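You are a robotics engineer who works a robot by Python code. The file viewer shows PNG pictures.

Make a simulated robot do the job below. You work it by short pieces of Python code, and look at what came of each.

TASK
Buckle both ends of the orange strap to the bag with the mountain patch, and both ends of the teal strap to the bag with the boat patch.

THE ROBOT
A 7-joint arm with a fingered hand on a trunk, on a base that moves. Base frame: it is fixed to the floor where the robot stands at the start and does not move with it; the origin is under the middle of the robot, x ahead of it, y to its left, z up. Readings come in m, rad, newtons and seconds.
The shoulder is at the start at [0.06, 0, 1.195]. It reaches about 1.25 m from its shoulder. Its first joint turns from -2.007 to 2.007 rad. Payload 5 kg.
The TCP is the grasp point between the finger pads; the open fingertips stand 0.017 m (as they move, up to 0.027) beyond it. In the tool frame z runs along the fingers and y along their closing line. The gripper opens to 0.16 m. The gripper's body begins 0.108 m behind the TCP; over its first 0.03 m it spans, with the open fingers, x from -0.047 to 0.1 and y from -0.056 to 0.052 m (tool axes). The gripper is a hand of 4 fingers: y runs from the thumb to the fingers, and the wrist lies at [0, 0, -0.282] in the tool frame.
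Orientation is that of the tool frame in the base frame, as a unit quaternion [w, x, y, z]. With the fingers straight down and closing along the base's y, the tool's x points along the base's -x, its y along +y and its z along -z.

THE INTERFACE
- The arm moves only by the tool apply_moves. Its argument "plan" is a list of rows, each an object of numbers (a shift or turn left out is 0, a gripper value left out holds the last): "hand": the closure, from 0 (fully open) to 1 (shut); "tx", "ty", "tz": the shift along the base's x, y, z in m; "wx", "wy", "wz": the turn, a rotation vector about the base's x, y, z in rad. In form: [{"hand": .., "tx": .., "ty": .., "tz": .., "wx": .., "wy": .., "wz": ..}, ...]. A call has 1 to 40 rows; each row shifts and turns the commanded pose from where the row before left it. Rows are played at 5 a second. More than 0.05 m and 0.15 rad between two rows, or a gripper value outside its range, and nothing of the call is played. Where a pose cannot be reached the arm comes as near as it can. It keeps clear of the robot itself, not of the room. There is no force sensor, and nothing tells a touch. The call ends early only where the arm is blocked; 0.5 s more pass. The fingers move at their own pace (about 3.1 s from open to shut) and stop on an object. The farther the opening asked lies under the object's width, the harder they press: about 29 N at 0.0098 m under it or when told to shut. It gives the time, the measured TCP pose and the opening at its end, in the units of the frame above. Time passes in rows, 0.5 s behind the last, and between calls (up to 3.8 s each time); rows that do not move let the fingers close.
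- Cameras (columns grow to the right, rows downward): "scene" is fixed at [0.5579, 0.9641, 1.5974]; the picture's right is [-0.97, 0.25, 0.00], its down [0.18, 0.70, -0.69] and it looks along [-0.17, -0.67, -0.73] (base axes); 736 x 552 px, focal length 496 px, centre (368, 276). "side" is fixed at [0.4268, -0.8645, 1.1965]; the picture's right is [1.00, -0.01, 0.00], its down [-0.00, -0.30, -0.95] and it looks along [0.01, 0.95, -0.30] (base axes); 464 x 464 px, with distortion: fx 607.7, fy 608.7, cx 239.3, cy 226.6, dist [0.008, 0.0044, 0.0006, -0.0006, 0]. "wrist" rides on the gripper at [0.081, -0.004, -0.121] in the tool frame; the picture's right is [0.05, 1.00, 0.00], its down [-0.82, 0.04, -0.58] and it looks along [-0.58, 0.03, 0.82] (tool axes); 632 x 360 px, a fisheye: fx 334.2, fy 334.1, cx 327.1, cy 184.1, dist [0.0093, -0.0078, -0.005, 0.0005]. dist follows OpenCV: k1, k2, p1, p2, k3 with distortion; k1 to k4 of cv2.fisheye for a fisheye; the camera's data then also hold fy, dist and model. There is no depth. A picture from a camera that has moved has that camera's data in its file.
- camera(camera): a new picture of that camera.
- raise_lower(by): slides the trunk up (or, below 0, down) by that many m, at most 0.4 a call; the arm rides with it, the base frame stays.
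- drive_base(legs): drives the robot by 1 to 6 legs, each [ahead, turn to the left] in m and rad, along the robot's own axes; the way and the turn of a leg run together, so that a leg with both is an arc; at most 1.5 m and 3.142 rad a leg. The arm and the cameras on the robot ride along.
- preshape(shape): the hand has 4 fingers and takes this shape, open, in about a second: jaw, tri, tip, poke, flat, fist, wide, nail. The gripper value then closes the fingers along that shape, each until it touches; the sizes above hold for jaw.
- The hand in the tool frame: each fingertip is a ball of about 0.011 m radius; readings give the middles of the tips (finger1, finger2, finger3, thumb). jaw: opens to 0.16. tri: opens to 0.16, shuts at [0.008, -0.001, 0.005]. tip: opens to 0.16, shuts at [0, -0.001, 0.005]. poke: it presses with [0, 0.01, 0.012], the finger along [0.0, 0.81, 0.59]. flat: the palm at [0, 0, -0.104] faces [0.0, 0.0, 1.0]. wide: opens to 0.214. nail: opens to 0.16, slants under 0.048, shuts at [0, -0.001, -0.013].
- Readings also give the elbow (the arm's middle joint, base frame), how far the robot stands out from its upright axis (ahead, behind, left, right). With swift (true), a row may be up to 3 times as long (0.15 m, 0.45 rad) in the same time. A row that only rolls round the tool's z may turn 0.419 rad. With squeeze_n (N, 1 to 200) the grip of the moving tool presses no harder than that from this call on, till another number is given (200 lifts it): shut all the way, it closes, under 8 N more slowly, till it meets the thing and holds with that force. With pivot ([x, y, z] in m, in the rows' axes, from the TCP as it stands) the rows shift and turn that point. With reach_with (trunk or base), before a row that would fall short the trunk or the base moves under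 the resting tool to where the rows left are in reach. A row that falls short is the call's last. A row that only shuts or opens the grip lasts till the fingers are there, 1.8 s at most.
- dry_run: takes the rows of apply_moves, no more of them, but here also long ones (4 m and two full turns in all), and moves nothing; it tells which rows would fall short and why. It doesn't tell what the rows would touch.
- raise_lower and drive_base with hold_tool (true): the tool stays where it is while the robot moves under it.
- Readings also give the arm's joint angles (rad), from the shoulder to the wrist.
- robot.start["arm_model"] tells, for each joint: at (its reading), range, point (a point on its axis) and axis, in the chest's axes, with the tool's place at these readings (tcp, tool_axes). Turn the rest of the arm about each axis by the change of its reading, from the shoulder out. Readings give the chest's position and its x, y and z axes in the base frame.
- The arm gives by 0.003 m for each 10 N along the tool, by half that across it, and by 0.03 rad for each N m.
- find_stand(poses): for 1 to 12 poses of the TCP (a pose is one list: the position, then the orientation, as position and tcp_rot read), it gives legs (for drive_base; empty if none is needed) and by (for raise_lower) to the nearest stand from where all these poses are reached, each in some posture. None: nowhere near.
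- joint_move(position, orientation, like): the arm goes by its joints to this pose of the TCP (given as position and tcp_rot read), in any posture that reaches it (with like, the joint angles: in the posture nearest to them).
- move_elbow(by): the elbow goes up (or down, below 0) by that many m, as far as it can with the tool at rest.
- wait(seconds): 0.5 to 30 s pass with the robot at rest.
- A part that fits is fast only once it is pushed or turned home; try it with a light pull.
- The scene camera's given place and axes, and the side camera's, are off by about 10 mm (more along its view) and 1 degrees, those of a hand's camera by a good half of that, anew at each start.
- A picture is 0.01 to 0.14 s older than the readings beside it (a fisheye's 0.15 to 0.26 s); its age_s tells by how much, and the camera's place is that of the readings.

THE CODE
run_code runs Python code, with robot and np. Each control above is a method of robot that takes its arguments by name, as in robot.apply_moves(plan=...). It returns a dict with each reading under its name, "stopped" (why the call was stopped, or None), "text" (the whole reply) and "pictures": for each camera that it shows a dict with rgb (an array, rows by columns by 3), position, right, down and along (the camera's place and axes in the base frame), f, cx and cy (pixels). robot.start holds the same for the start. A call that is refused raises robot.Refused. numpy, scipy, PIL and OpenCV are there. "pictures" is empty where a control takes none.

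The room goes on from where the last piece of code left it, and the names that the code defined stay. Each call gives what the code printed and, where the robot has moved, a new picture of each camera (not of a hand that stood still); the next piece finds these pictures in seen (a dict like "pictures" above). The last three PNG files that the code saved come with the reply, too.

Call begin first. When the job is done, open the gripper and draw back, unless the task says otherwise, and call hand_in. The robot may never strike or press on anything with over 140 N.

Request:
begin()

```text
The code runs in /workdir/runs/start0.
time: 0.0
position: [0.6008, -0.2168, 1.1048]
tcp_rot: [0.0, 0.0, 1.0, 0.0]
gripper_width: 0.16
shape: jaw
fingertips: [[0.03, 0.09, 0.0072], [0.0002, 0.0904, 0.0067], [-0.03, 0.0893, 0.0066], [-0.0006, -0.0925, 0.0038]]
joint angles: [0.658, 0.347, 0.333, 1.944, -0.147, 0.873, -1.82]
elbow: [0.2333, -0.1113, 1.6503]
trunk travel left (down, up): [-0.55, 0.44]
robot x, y, heading: [0.0015, -0.0007, 0.004]
stands out: [0.663, 0.31, 0.35, 0.35]
chest position: [-0.0003, -0.0001, 1.1958]
chest axes: [[1.0, 0.0, -0.0001], [0.0, 1.0, 0.0], [0.0001, 0.0, 1.0]]
at 0 s; pictures: scene, wrist, side
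```

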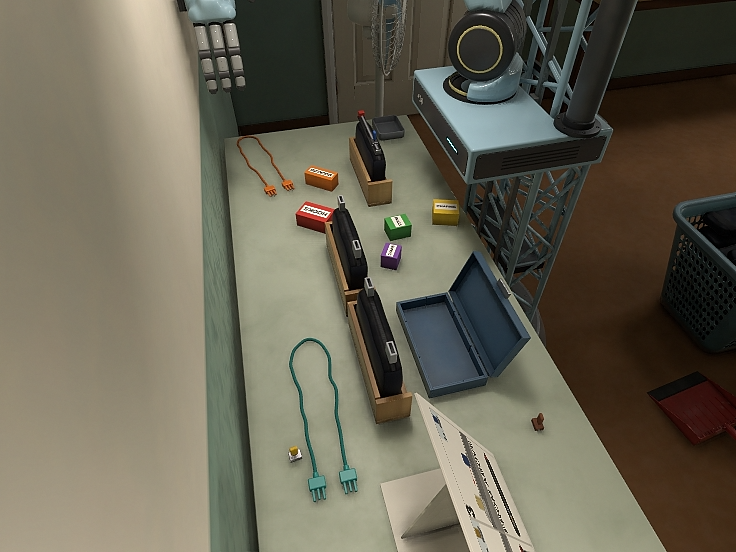

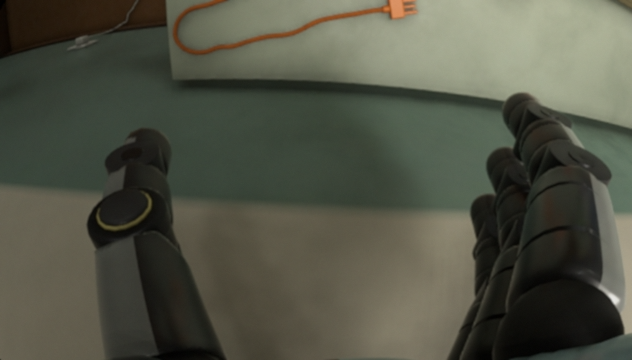

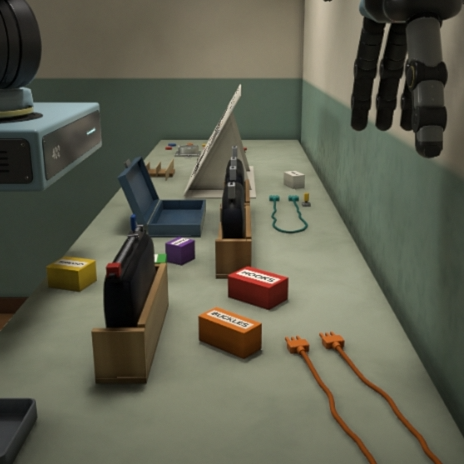

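```python
import numpy as np, cv2
from PIL import Image
S=robot.start
print(S.keys())
for k,v in S['pictures'].items():
    print(k,{a:b for a,b in v.items() if a!='rgb'})
print(S['arm_model'])
print(S['text'])
def save(img,name,crop=None,s=2):
    if isinstance(img,dict): img=img['rgb']
    if crop is not None:
        x0,y0,x1,y1=crop; img=img[y0:y1,x0:x1]
    im=cv2.resize(np.ascontiguousarray(img),None,fx=s,fy=s,interpolation=cv2.INTER_CUBIC)
    Image.fromarray(im).save(name)
save(S['pictures']['scene'],'a.png',(200,90,560,552),3)
save(S['pictures']['side'],'b.png',None,3)
```

```text
dict_keys(['stopped', 'text', 'time', 'position', 'tcp_rot', 'gripper_width', 'shape', 'fingertips', 'joint angles', 'elbow', 'trunk travel left (down, up)', 'robot x, y, heading', 'stands out', 'chest position', 'chest axes', 'pictures', 'arm_model'])
scene {'position': array([0.5579, 0.9641, 1.5974]), 'right': array([-0.9684,  0.2496,  0.    ]), 'down': array([ 0.1814,  0.7039, -0.6867]), 'along': array([-0.1714, -0.665 , -0.7269]), 'f': 496.2, 'cx': 368.0, 'cy': 276.0, 'age_s': 0.087}
wrist {'position': array([ 0.5198, -0.2229,  1.2247]), 'right': array([-0.0514,  0.9987, -0.0023]), 'down': array([0.8157, 0.0434, 0.577 ]), 'along': array([ 0.5763,  0.0277, -0.8168]), 'f': 334.2, 'cx': 327.1, 'cy': 184.1, 'fy': 334.1, 'dist': array([ 0.0093, -0.0078, -0.005 ,  0.0005]), 'model': 'fisheye', 'age_s': 0.217}
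side {'position': array([ 0.4268, -0.8645,  1.1965]), 'right': array([ 0.9999, -0.0116,  0.    ]), 'down': array([-0.0035, -0.3006, -0.9537]), 'along': array([ 0.0111,  0.9537, -0.3006]), 'f': 607.7, 'cx': 239.3, 'cy': 226.6, 'fy': 608.7, 'dist': array([ 0.008 ,  0.0044,  0.0006, -0.0006,  0.    ]), 'model': 'radial', 'age_s': 0.091}
{'at': [0.65851, 0.34784, 0.33336, 1.9443, -0.14661, 0.87232, -1.82003], 'range': [[-1.95477, 1.95477], [-0.31416, 2.70526], [-2.56563, 2.56563], [0.03491, 2.56563], [-2.86234, 2.86234], [-2.00713, 2.00713], [-3.00197, 3.00197]], 'point': [[0.0599, 0.0, -0.0999], [0.0599, 0.0, 0.0001], [0.1003, -0.0312, 0.1409], [0.2335, -0.1164, 0.4555], [0.368, -0.1572, 0.3934], [0.6005, -0.2165, 0.192], [0.6005, -0.2165, 0.122]], 'axis': [[0.0001, 0.0, -1.0], [0.612, 0.7909, 0.0], [0.2695, -0.2086, 0.9401], [0.3351, 0.9356, 0.1115], [0.7422, -0.1892, -0.6429], [0.2467, 0.9691, -0.0004], [0.0, -0.0004, -1.0]], 'slides': [False, False, False, False, False, False, False], 'tcp': [0.6005, -0.2166, -0.0898], 'tool_axes': [[-1.0, 0.0, 0.0], [0.0, 1.0, -0.0004], [0.0, -0.0004, -1.0]]}
time: 0.0
position: [0.6008, -0.2168, 1.1048]
tcp_rot: [0.0, 0.0, 1.0, 0.0]
gripper_width: 0.16
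shape: jaw
fingertips: [[0.03, 0.09, 0.0072], [0.0002, 0.0904, 0.0067], [-0.03, 0.0893, 0.0066], [-0.0006, -0.0925, 0.0038]]
joint angles: [0.658, 0.347, 0.333, 1.944, -0.147, 0.873, -1.82]
elbow: [0.2333, -0.1113, 1.6503]
trunk travel left (down, up): [-0.55, 0.44]
robot x, y, heading: [0.0015, -0.0007, 0.004]
stands out: [0.663, 0.31, 0.35, 0.35]
chest position: [-0.0003, -0.0001, 1.1958]
chest axes: [[1.0, 0.0, -0.0001], [0.0, 1.0, 0.0], [0.0001, 0.0, 1.0]]
at 0 s; pictures: a.png, b.png
```

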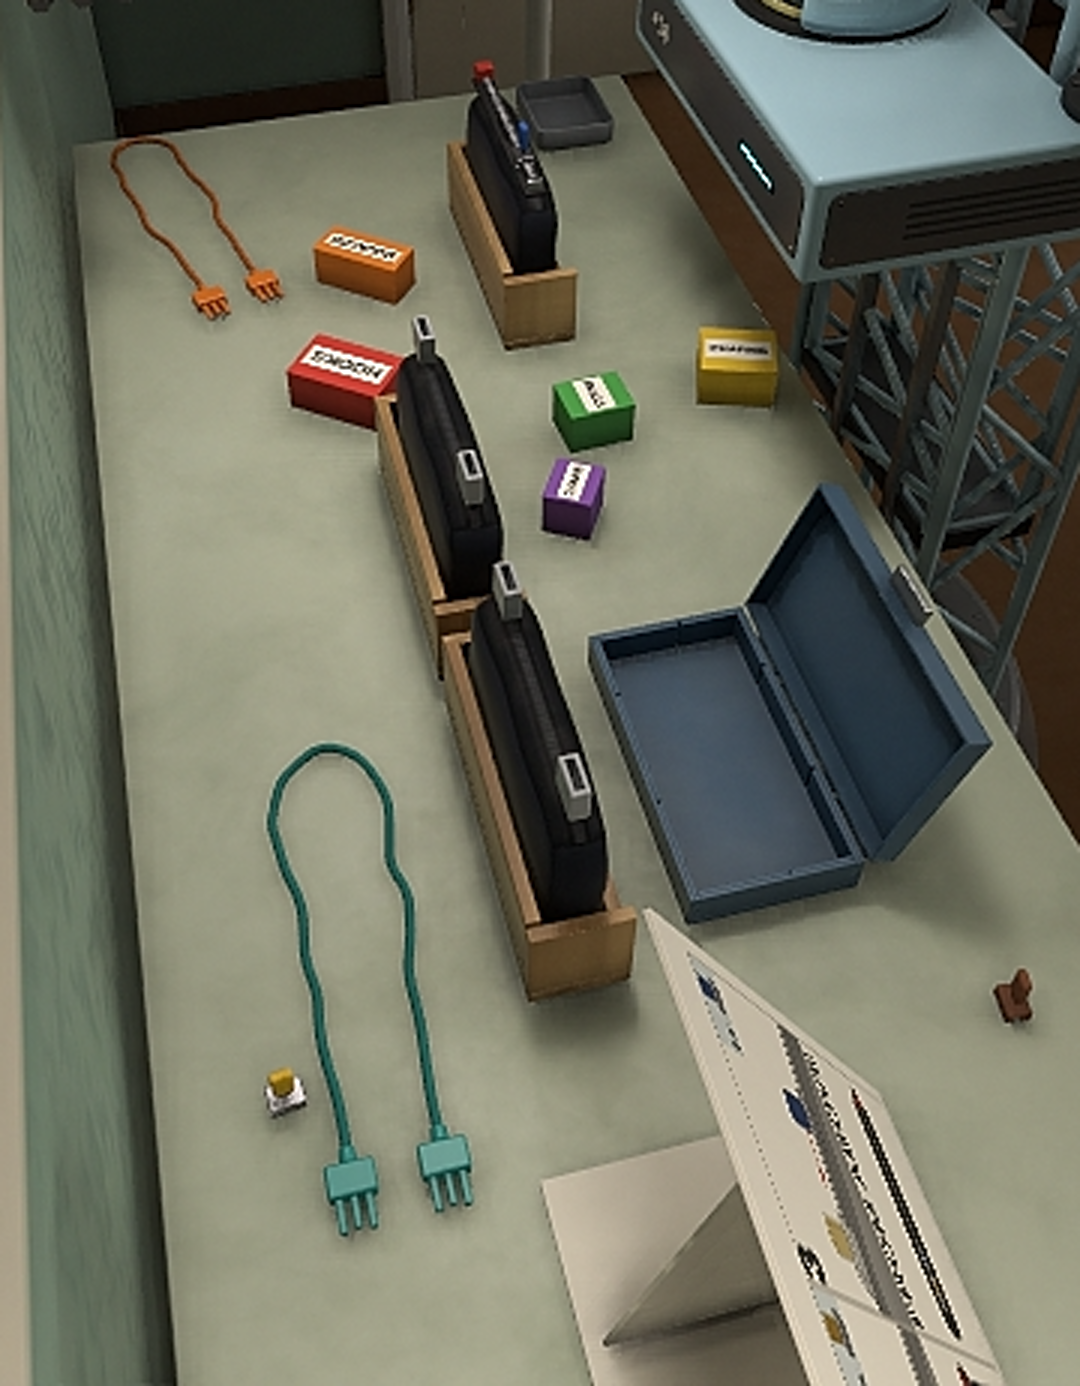

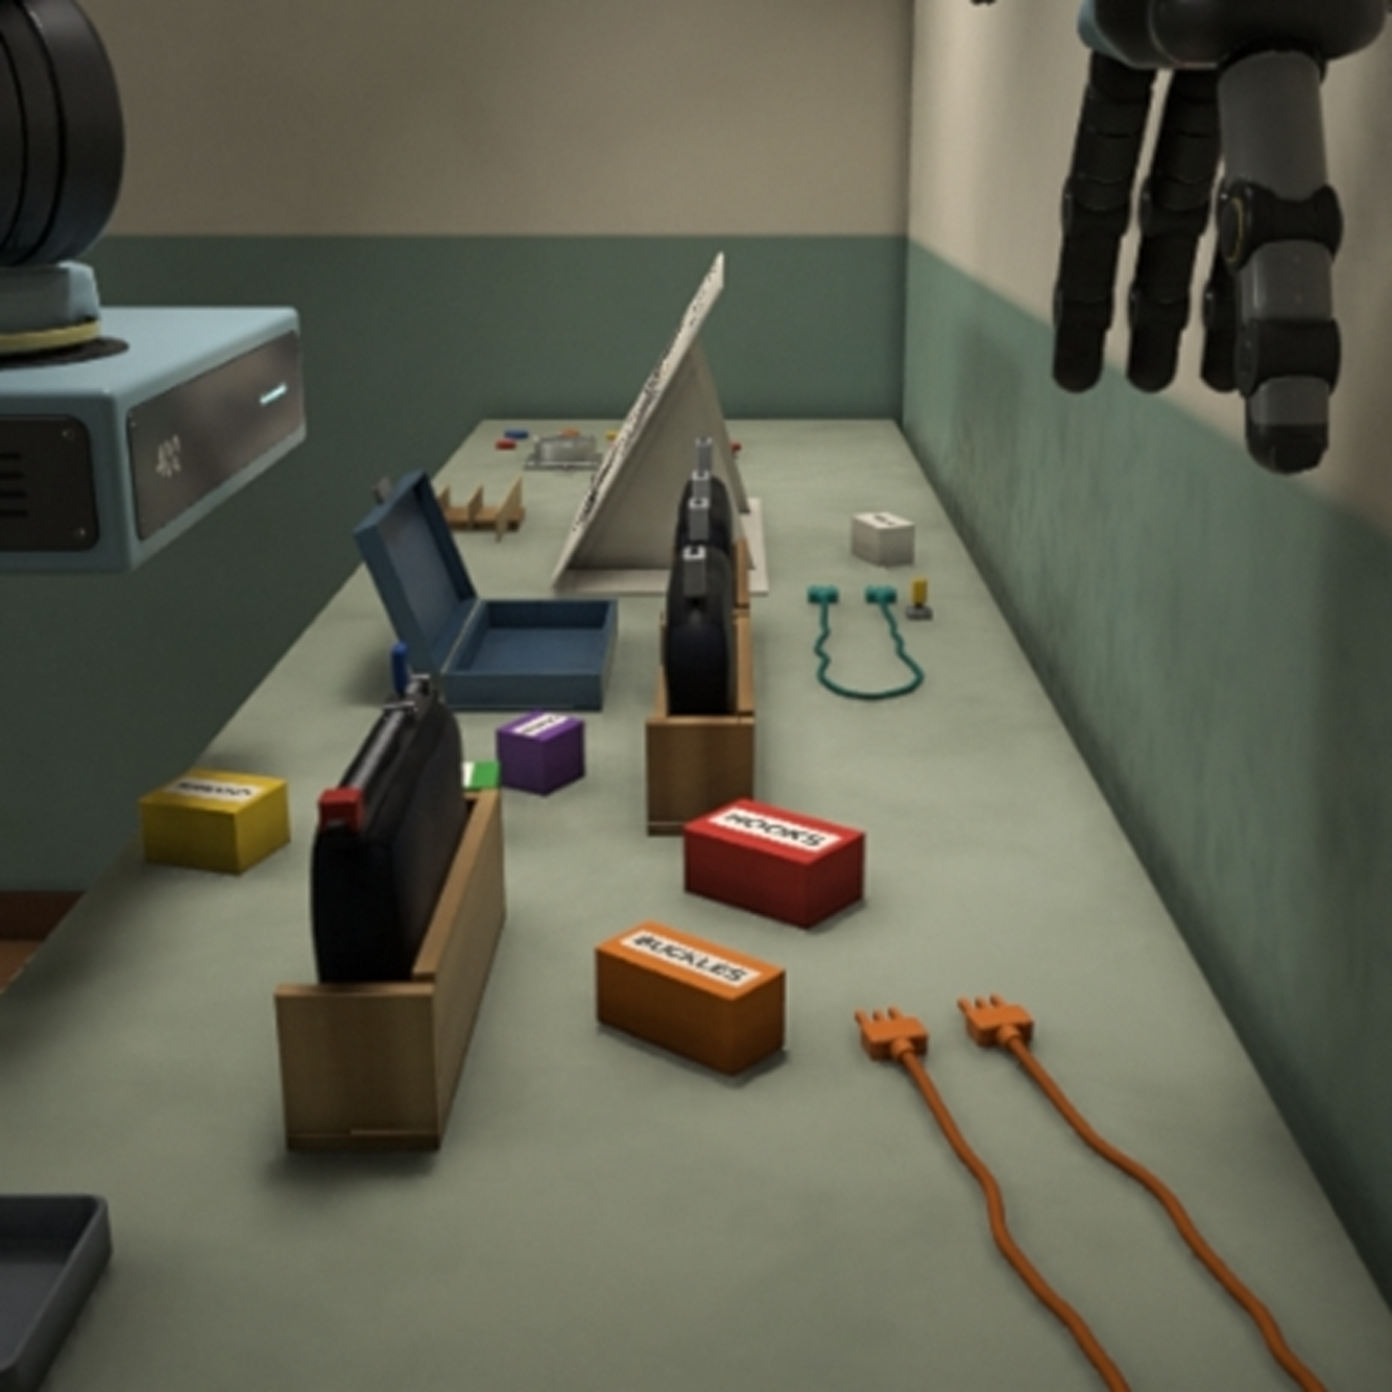

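```python
from scipy.spatial.transform import Rotation as Rot
np.set_printoptions(precision=4,suppress=True,linewidth=160)
def camR(c): return np.array([c['right'],c['down'],c['along']])
def Kof(c): return np.array([[c['f'],0,c['cx']],[0,c.get('fy',c['f']),c['cy']],[0,0,1.]])
def ray(c,uv):
    p=np.array([[uv]],float); m=c.get('model')
    if m=='fisheye': n=cv2.fisheye.undistortPoints(p,Kof(c),np.array(c['dist']))[0,0]
    elif m=='radial': n=cv2.undistortPoints(p,Kof(c),np.array(c['dist']))[0,0]
    else: n=(p[0,0]-[c['cx'],c['cy']])/c['f']
    d=camR(c).T@np.array([n[0],n[1],1]); return np.array(c['position']),d/np.linalg.norm(d)
def proj(c,P):
    P=np.atleast_2d(np.array(P,float)); q=(P-c['position'])@camR(c).T; m=c.get('model')
    if m=='fisheye':
        r=np.hypot(q[:,0],q[:,1]); th=np.arctan2(r,q[:,2]); k=c['dist']
        td=th*(1+k[0]*th**2+k[1]*th**4+k[2]*th**6+k[3]*th**8)
        s=td/np.maximum(r,1e-9)
        return np.c_[c['f']*q[:,0]*s+c['cx'],c['fy']*q[:,1]*s+c['cy']]
    if m=='radial':
        return cv2.projectPoints(q,np.zeros(3),np.zeros(3),Kof(c),np.array(c['dist']))[0][:,0]
    return q[:,:2]/q[:,2:]*c['f']+[c['cx'],c['cy']]
def tri(obs):
    A=np.zeros((3,3));b=np.zeros(3)
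    rs=[ray(c,uv) for c,uv in obs]
    for o,d in rs:
        M=np.eye(3)-np.outer(d,d);A+=M;b+=M@o
    P=np.linalg.solve(A,b)
    return P,[round(float(np.linalg.norm(np.cross(P-o,d))),4) for o,d in rs]
def onz(c,uv,z):
    o,d=ray(c,uv);return o+d*(z-o[2])/d[2]
sc=S['pictures']['scene'];sd=S['pictures']['side']
def A(x,y): return (200+(x+.5)/3-.5,90+(y+.5)/3-.5)
def B(x,y): return ((x+.5)/3-.5,(y+.5)/3-.5)
pts={'or1':(A(211,293),B(998,1016)),'or2':(A(263,277),B(893,1028)),
 'te1':(A(351,1172),B(882,592)),'te2':(A(444,1150),B(823,592)),
 's1':(A(422,322),B(694,552)),'s2':(A(469,460),B(699,502)),'s3':(A(505,575),B(703,475)),'s4':(A(574,772),B(704,440)),
 'red':(A(484,68),B(342,793)),'yel':(A(282,1074),B(920,582))}
for k,(a,b) in pts.items(): print(k,*tri([(sc,a),(sd,b)]))
```

```text
or1 [ 0.5506 -0.1349  0.8089] [0.0092, 0.0092]
or2 [ 0.5029 -0.145   0.8094] [0.0089, 0.0089]
te1 [0.5723 0.6459 0.7994] [0.0117, 0.0117]
te2 [0.5219 0.6475 0.7998] [0.0117, 0.0117]
s1 [0.4155 0.1451 0.9566] [0.0091, 0.0091]
s2 [0.4175 0.2892 0.9554] [0.0101, 0.0101]
s3 [0.42   0.389  0.9535] [0.0105, 0.0105]
s4 [0.4207 0.5334 0.9528] [0.0112, 0.0112]
red [ 0.2823 -0.2027  0.946 ] [0.007, 0.007]
yel [0.5984 0.5932 0.8212] [0.0113, 0.0113]
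at 0 s; pictures: none, as the robot has not moved
```

```python
for n,uv in {'wallcorner':(225,139),'wall2':(258,540),'front1':(408,115),'front2':(665,550),'case':(428,396),'case2':(397,312),'board':(381,484),'stand':(377,422),'stand2':(410,416)}.items(): print(n,onz(sc,uv,0.80))
print('lid',tri([(sc,A(828,486)),(sd,B(357,530))]),tri([(sc,A(990,742)),(sd,B(420,472))]))
print('boardtop',tri([(sc,A(648,910)),(sd,B(722,255))]))
print('chest',tri([(sc,A(815,190)),(sd,B(297,312))]),tri([(sc,A(805,280)),(sd,B(305,440))]))
def q2R(q): return Rot.from_quat([q[1],q[2],q[3],q[0]]).as_matrix()
def R2q(R):
    q=Rot.from_matrix(R).as_quat(); return [float(q[3]),float(q[0]),float(q[1]),float(q[2])]
class St: pass
st=St(); st.r=S; st.p=np.array(S['position']); st.R=q2R(S['tcp_rot'])
def upd(r):
    st.r=r; st.p=np.array(r['position']); st.R=q2R(r['tcp_rot']); return r
def show(r=None):
    r=r or st.r
    print('t',r['time'],'pos',r['position'],'q',r['tcp_rot'],'w',r['gripper_width'],'stopped',r['stopped'])
    print('  j',r['joint angles'],'elbow',r['elbow'],'tips',r['fingertips'])
def rows_to(p0,R0,p1,R1,step=0.04,rstep=0.12,hand=None):
    d=np.array(p1)-p0; w=Rot.from_matrix(R1@R0.T).as_rotvec()
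    n=int(max(1,np.ceil(np.linalg.norm(d)/step),np.ceil(np.linalg.norm(w)/rstep)))
    row=dict(tx=d[0]/n,ty=d[1]/n,tz=d[2]/n,wx=w[0]/n,wy=w[1]/n,wz=w[2]/n)
    row={k:float(v) for k,v in row.items()}
    if hand is not None: row['hand']=float(hand)
    return [dict(row) for _ in range(n)]
def plan(wps,step=0.04,rstep=0.12,hand=None):
    p,R=st.p.copy(),st.R.copy(); rows=[]
    for p1,R1 in wps:
        p1=p if p1 is None else np.array(p1,float); R1=R if R1 is None else R1
        rows+=rows_to(p,R,p1,R1,step,rstep,hand); p,R=p1,R1
    return rows
def play(rows,**kw):
    for i in range(0,len(rows),40):
        r=upd(robot.apply_moves(plan=rows[i:i+40],**kw))
        if r['stopped']: print('STOPPED',r['text']); break
    return r
def goto(p=None,R=None,step=0.04,rstep=0.12,hand=None,**kw): return play(plan([(p,R)],step,rstep,hand),**kw)
def dry(wps):
    r=robot.dry_run(plan=plan(wps,0.1,0.3)[:40]); print(r['text']); return r
def Rz(a): return Rot.from_euler('z',a,degrees=True).as_matrix()
def Ry(a): return Rot.from_euler('y',a,degrees=True).as_matrix()
def Rx(a): return Rot.from_euler('x',a,degrees=True).as_matrix()
R0=q2R([0,0,1,0])
dry([([0.5,0,1.15],R0),([0.42,0.25,1.15],R0),([0.28,0.33,1.12],R0)])
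```

```text
wallcorner [ 0.6434 -0.418   0.8   ]
wall2 [0.66   0.7116 0.8   ]
front1 [ 0.0702 -0.4173  0.8   ]
front2 [0.0887 0.8726 0.8   ]
case [0.3395 0.5492 0.8   ]
case2 [0.3373 0.3488 0.8   ]
board [0.463  0.6785 0.8   ]
stand [0.4415 0.5749 0.8   ]
stand2 [0.3828 0.5784 0.8   ]
lid (array([0.1895, 0.3443, 0.9271]), [0.008, 0.008]) (array([0.1937, 0.5601, 0.929 ]), [0.0161, 0.0161])
boardtop (array([0.4384, 0.6884, 1.08  ]), [0.0093, 0.0093])
chest (array([0.1817, 0.2453, 1.0837]), [0.0077, 0.0077]) (array([0.1785, 0.2402, 1.0096]), [0.0119, 0.0119])
every row is in reach
fingertips at the last pose, as now bent (base frame): [[0.25, 0.42, 1.113], [0.28, 0.42, 1.113], [0.31, 0.42, 1.113], [0.28, 0.238, 1.116]]
at 0 s; pictures: scene, wrist, side
```

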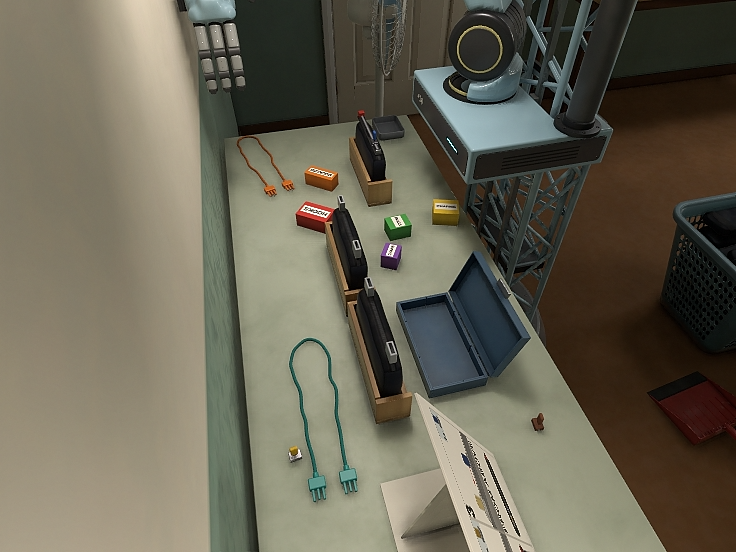

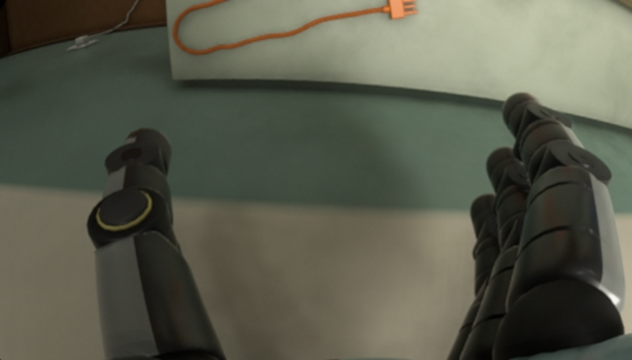

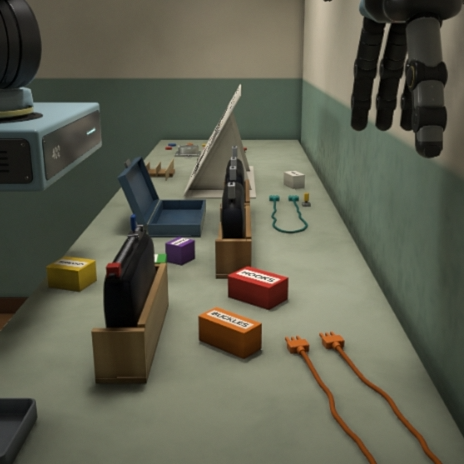

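```python
r=play(plan([([0.5,-0.1,1.15],R0),([0.42,0.25,1.15],R0),([0.28,0.35,1.12],R0)]));show()
save(r['pictures']['wrist'],'a.png',None,2.5)
```

```text
t 4.3 pos [0.2777, 0.3511, 1.1187] q [0.002, 0.001, 1.0, -0.002] w 0.16 stopped None
  j [-0.08, 0.04, 0.955, 2.325, -0.052, 0.796, -0.497] elbow [0.1006, 0.0405, 1.6937] tips [[0.0305, 0.0908, 0.0063], [0.0, 0.0901, 0.0062], [-0.0302, 0.0902, 0.0056], [-0.0006, -0.0925, 0.0038]]
Traceback (most recent call last):
  File "code4", line 3, in <module>
    save(r['pictures']['wrist'],'a.png',None,2.5)
         ~~~~~~~~~~~~~^^^^^^^^^
KeyError: 'wrist'
at 4 s; pictures: scene, wrist, side
```

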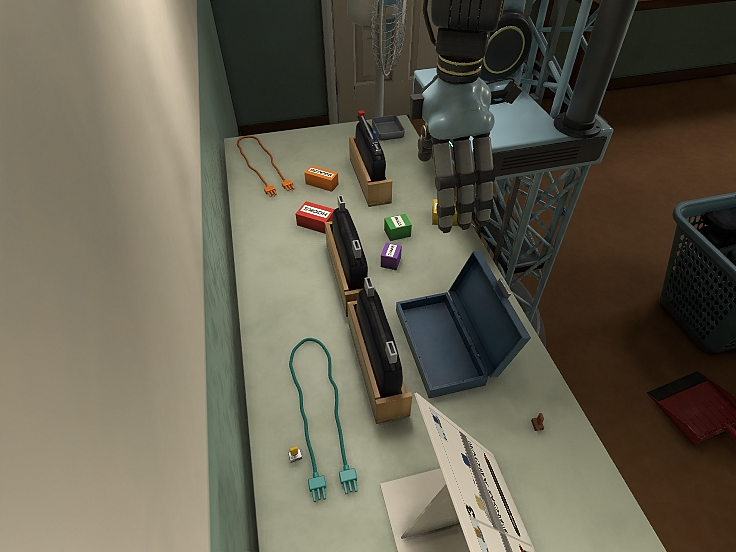

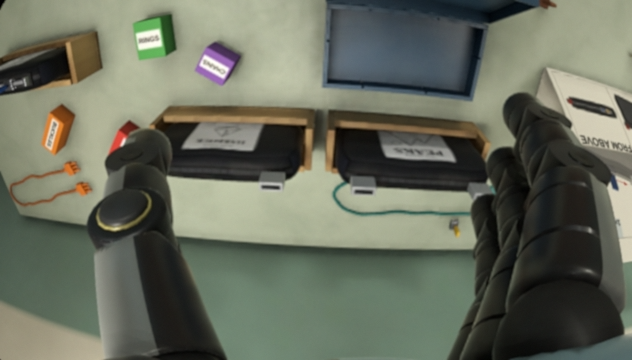

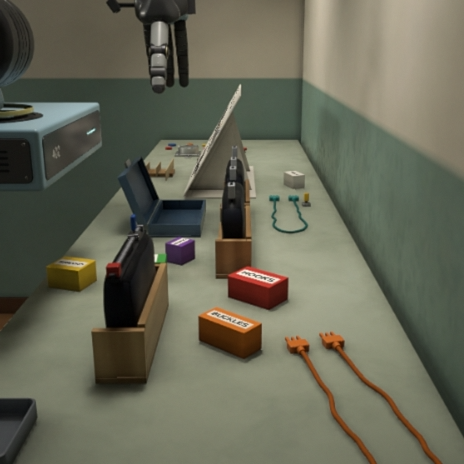

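```python
print(st.r['pictures'].keys(), seen.keys())
views={}
views['v1']=seen['wrist']
def saver(img,name,crop=None,s=2):
    if isinstance(img,dict): img=img['rgb']
    if crop is not None:
        x0,y0,x1,y1=crop; img=img[y0:y1,x0:x1]
    save(img[::-1,::-1],name,None,s)
saver(seen['wrist'],'a.png',(140,80,500,220),4)
```

```text
dict_keys([]) dict_keys(['scene', 'wrist', 'side'])
at 4 s; pictures: a.png
```

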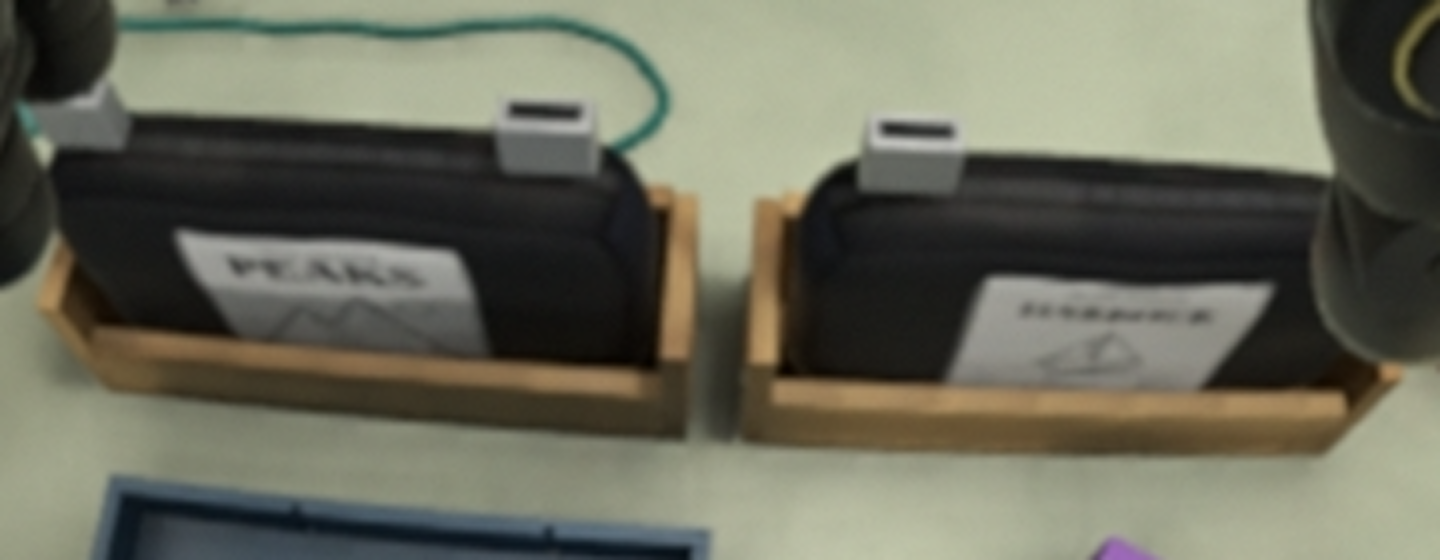

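```python
for n,uv in {'basket':(662,305),'basket2':(705,352),'dustpan':(648,392),'dustpan2':(692,443),'dustpan3':(698,372),'fan':(381,112)}.items(): print(n,onz(sc,uv,0.0))
def cam(n='wrist'):
    return robot.camera(camera=n)['pictures'][n]
Rv=Ry(-12)@R0
dry([([0.33,0.36,1.06],Rv)])
```

```text
basket [-0.9719 -0.0271  0.    ]
basket2 [-0.9804  0.2199 -0.    ]
dustpan [-0.6579  0.3168  0.    ]
dustpan2 [-0.6804  0.522   0.    ]
dustpan3 [-0.892  0.29   0.   ]
fan [-0.2624 -1.8832  0.    ]
every row is in reach
fingertips at the last pose, as now bent (base frame): [[0.303, 0.449, 1.05], [0.333, 0.449, 1.056], [0.362, 0.449, 1.062], [0.333, 0.267, 1.057]]
at 4 s; pictures: scene, wrist, side
```

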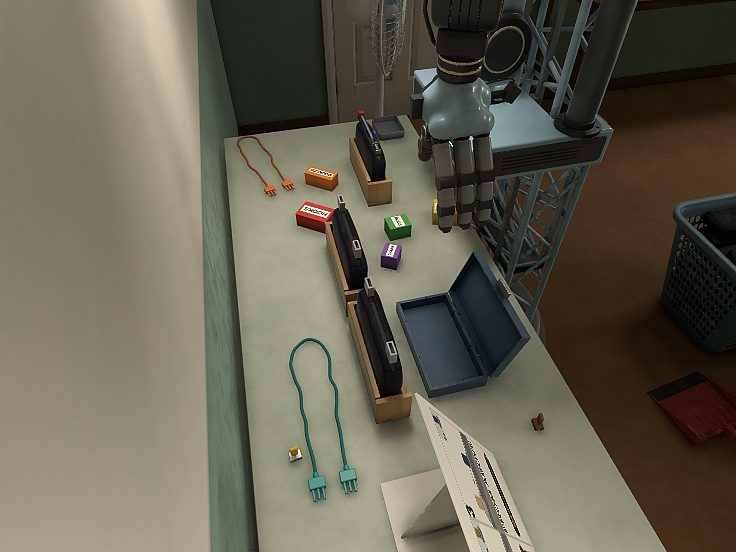

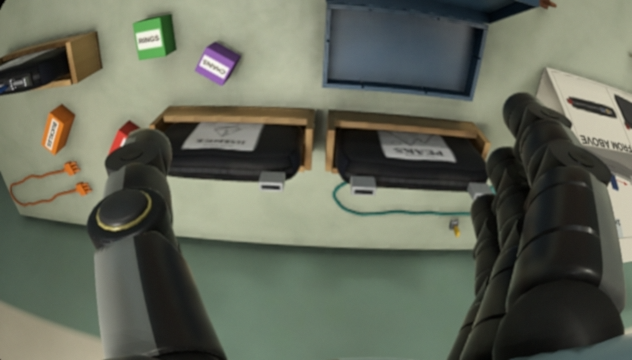

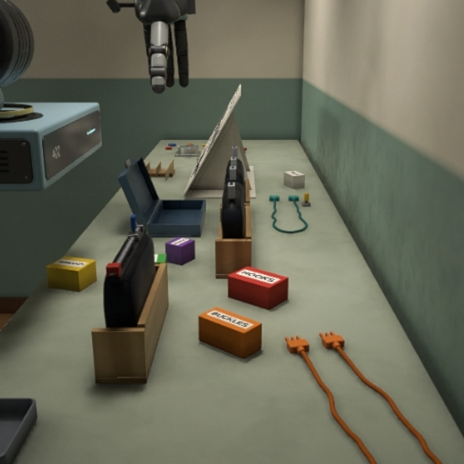

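```python
r=upd(robot.drive_base(legs=[[-0.18,0]],hold_tool=True));print(r['text'])
Rv=Ry(-12)@R0
goto([0.31,0.25,1.03],Rv);show()
views['v2']=cam()
saver(views['v2'],'a.png',None,2.5)
```

```text
time: 8.5
position: [0.2783, 0.3535, 1.1175]
tcp_rot: [0.0, -0.003, 1.0, 0.001]
gripper_width: 0.16
shape: jaw
fingertips: [[0.0305, 0.0908, 0.0063], [0.0, 0.0901, 0.0062], [-0.0302, 0.0902, 0.0056], [-0.0006, -0.0925, 0.0038]]
joint angles: [0.003, 0.325, 0.85, 2.059, -0.314, 0.888, -0.55]
elbow: [0.0686, 0.0307, 1.6585]
trunk travel left (down, up): [-0.55, 0.44]
robot x, y, heading: [-0.1804, -0.0003, 0.005]
stands out: [0.523, 0.31, 0.454, 0.35]
chest position: [-0.1768, -0.0004, 1.1956]
chest axes: [[1.0, 0.006, -0.0002], [-0.006, 1.0, -0.0002], [0.0002, 0.0002, 1.0]]
t 9.8 pos [0.3113, 0.2513, 1.0288] q [0.104, 0.001, 0.995, 0.002] w 0.16 stopped None
  j [-0.019, 0.291, 0.634, 2.33, -0.656, 0.487, -0.375] elbow [0.0591, 0.0302, 1.6618] tips [[0.0305, 0.0908, 0.0063], [0.0, 0.0901, 0.0062], [-0.0302, 0.0902, 0.0056], [-0.0006, -0.0925, 0.0038]]
at 10 s; pictures: scene, wrist, side, a.png
```

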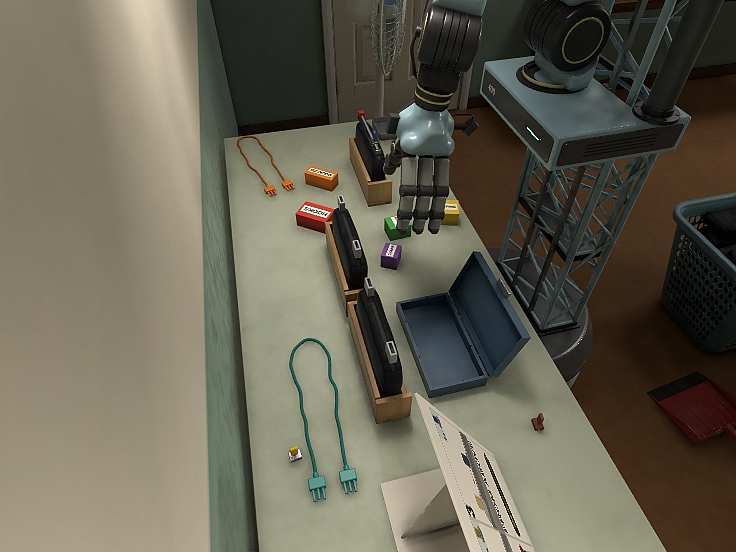

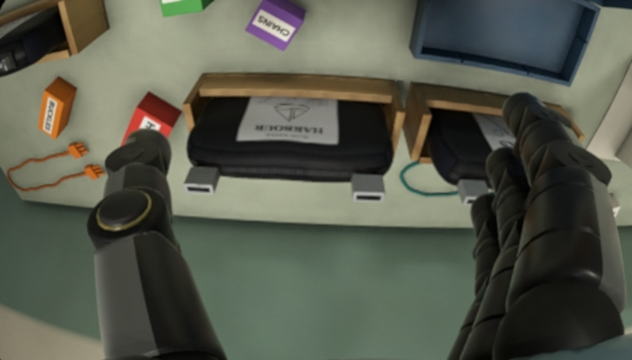

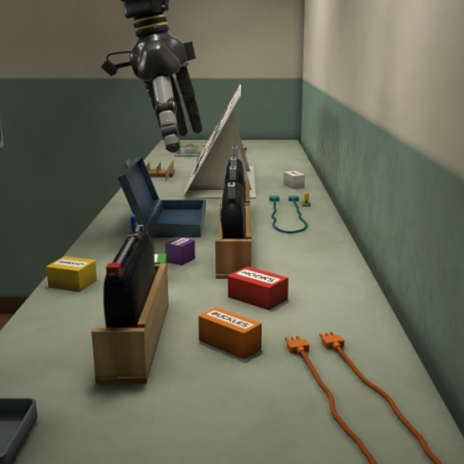

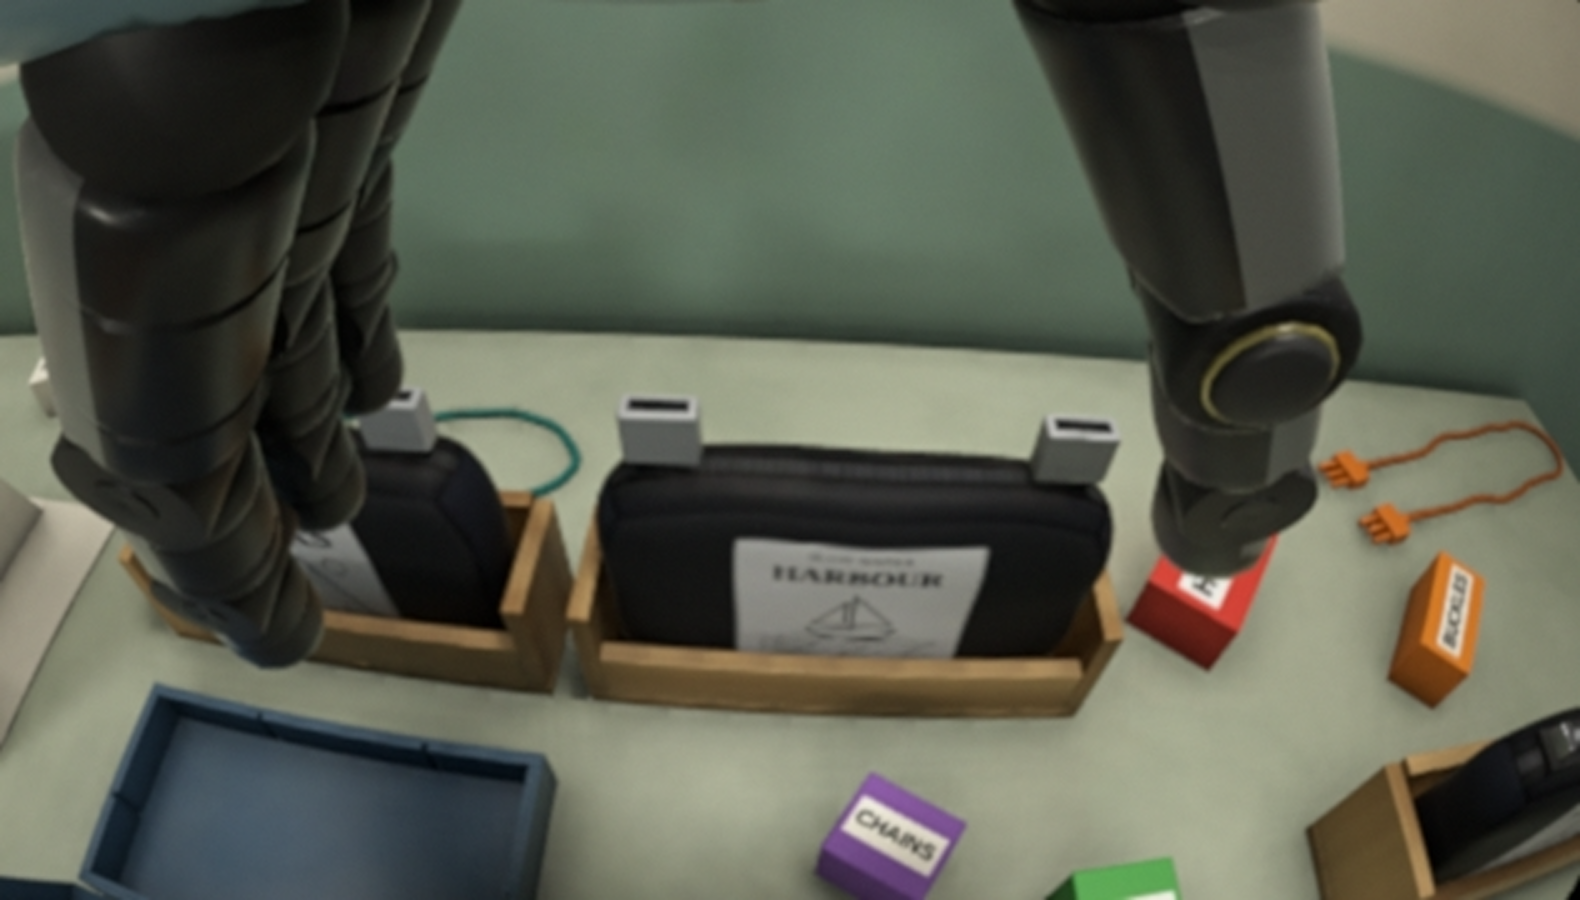

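```python
goto([0.36,0.22,1.10],R0)
ims=[]
for sh in ['tri','tip','nail']:
    r=upd(robot.preshape(shape=sh)); print(sh,r['gripper_width'],r['fingertips'])
    for h in [0.6,0.8]:
        r=play([{'hand':h}]+[{}]*6); print(' ',h,r['gripper_width'],r['fingertips'])
    w=cam();s=cam('side')
    ims.append(np.hstack([w['rgb'],cv2.resize(s['rgb'][0:120,120:280],None,fx=3,fy=3,interpolation=cv2.INTER_CUBIC)]))
    play([{'hand':0.0}])
save(np.vstack(ims),'a.png',None,1.3)
```

```text
tri 0.16 [[0.0305, 0.0908, 0.0063], [0.0, 0.0901, 0.0062], [-0.0305, 0.1237, -0.0152], [-0.0006, -0.0929, 0.0041]]
  0.6 0.0642 [[0.0292, 0.0419, 0.0066], [0.0002, 0.0411, 0.0057], [-0.0305, 0.1244, -0.0152], [0.0005, -0.0455, 0.0037]]
  0.8 0.0305 [[0.0302, 0.0262, 0.0074], [0.0004, 0.0256, 0.0078], [-0.0302, 0.1221, -0.0129], [0.0, -0.0293, 0.0041]]
tip 0.16 [[0.03, 0.1237, -0.0146], [0.0, 0.09, 0.0075], [-0.0302, 0.1221, -0.0129], [-0.0002, -0.0932, 0.0039]]
  0.6 0.0637 [[0.0301, 0.1247, -0.0146], [0.0008, 0.0418, 0.0056], [-0.0297, 0.1204, -0.0111], [0.0001, -0.0447, 0.0045]]
  0.8 0.0316 [[0.0301, 0.1218, -0.0123], [-0.0001, 0.0262, 0.0062], [-0.0305, 0.1245, -0.0146], [0.0005, -0.0294, 0.0039]]
nail 0.1591 [[0.0301, 0.1218, -0.0123], [-0.0001, 0.0905, 0.0066], [-0.0305, 0.1245, -0.0146], [0.0003, -0.0919, 0.0036]]
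  0.6 0.0637 [[0.0305, 0.1246, -0.0152], [-0.0005, 0.0423, 0.0013], [-0.0299, 0.1245, -0.014], [-0.0003, -0.0449, -0.0016]]
  0.8 0.0321 [[0.0305, 0.1246, -0.0152], [-0.0006, 0.0268, -0.0122], [-0.03, 0.1255, -0.0144], [0.0, -0.0292, -0.0144]]
at 39 s; pictures: scene, wrist, side, a.png
```

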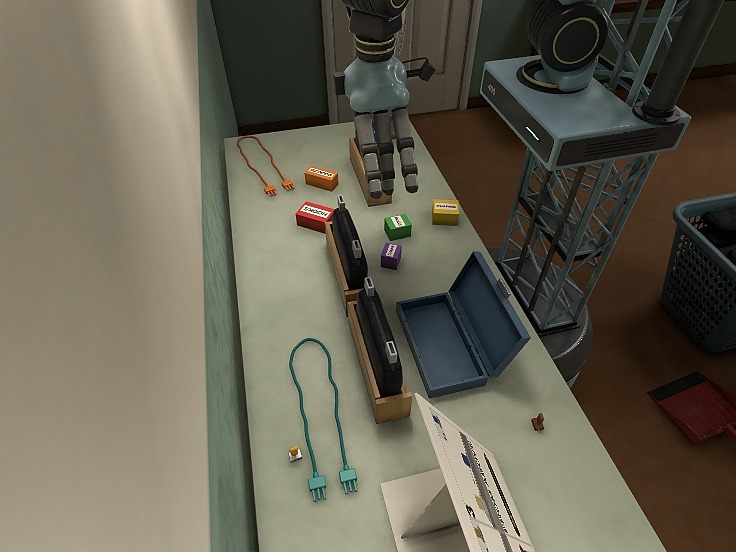

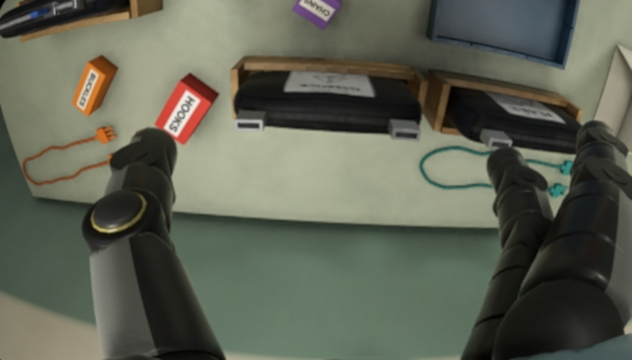

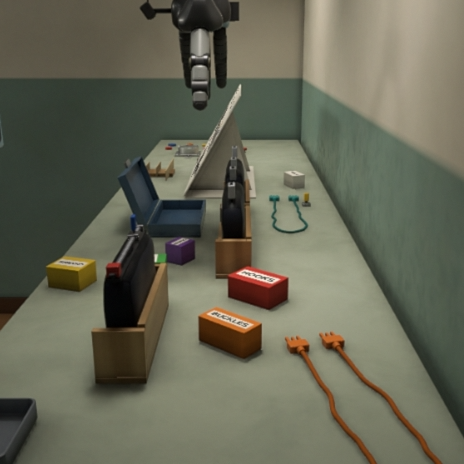

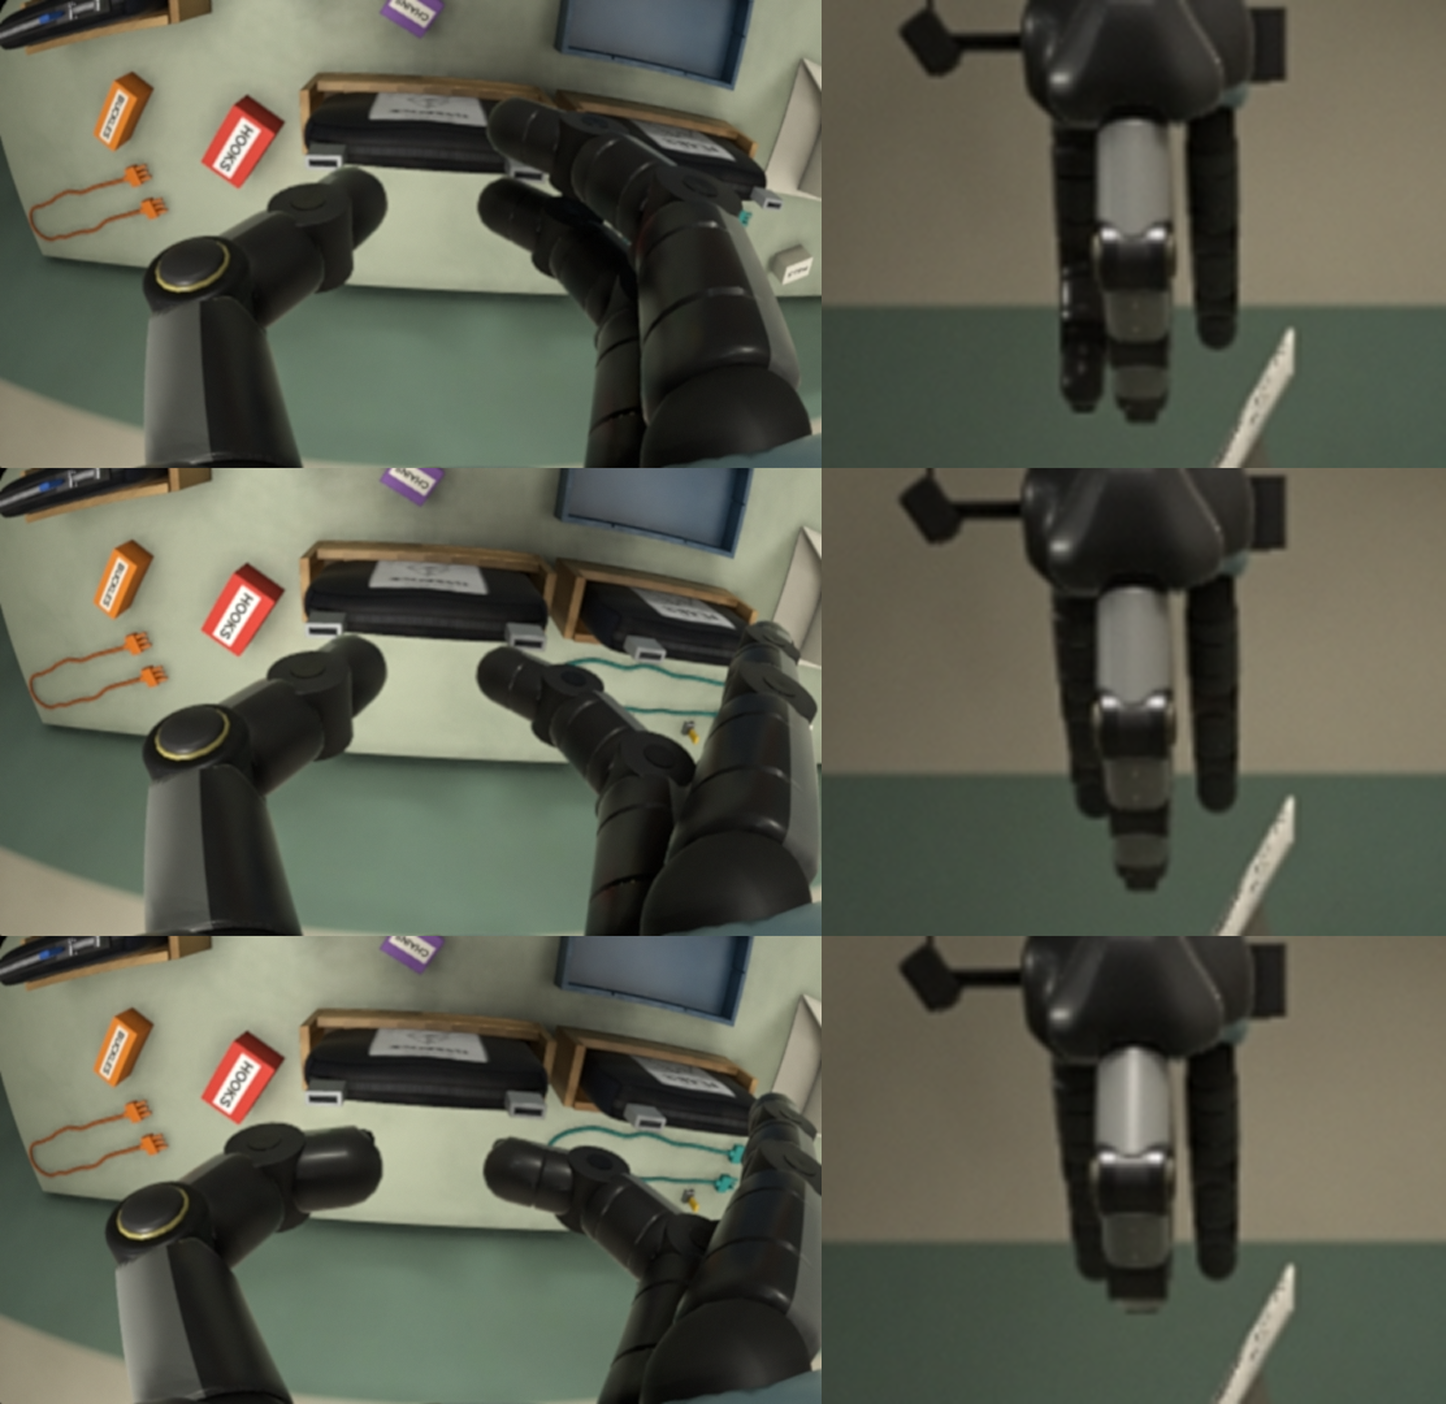

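```python
upd(robot.preshape(shape='jaw'))
play(plan([([0.48,-0.1,1.08],R0),([0.52,-0.14,0.875],Ry(12)@R0)]));show()
views['o1']=cam()
saver(views['o1'],'a.png',(200,40,460,220),5)
```

```text
t 43.2 pos [0.518, -0.1414, 0.8737] q [-0.106, 0.001, 0.994, 0.001] w 0.1599 stopped None
  j [0.504, 0.894, 0.422, 1.662, -0.463, 0.909, -1.421] elbow [0.2506, -0.1816, 1.4775] tips [[0.0301, 0.0915, 0.0058], [-0.0007, 0.0905, 0.006], [-0.0294, 0.0906, 0.0056], [0.0003, -0.0933, 0.0037]]
at 43 s; pictures: scene, wrist, side, a.png
```

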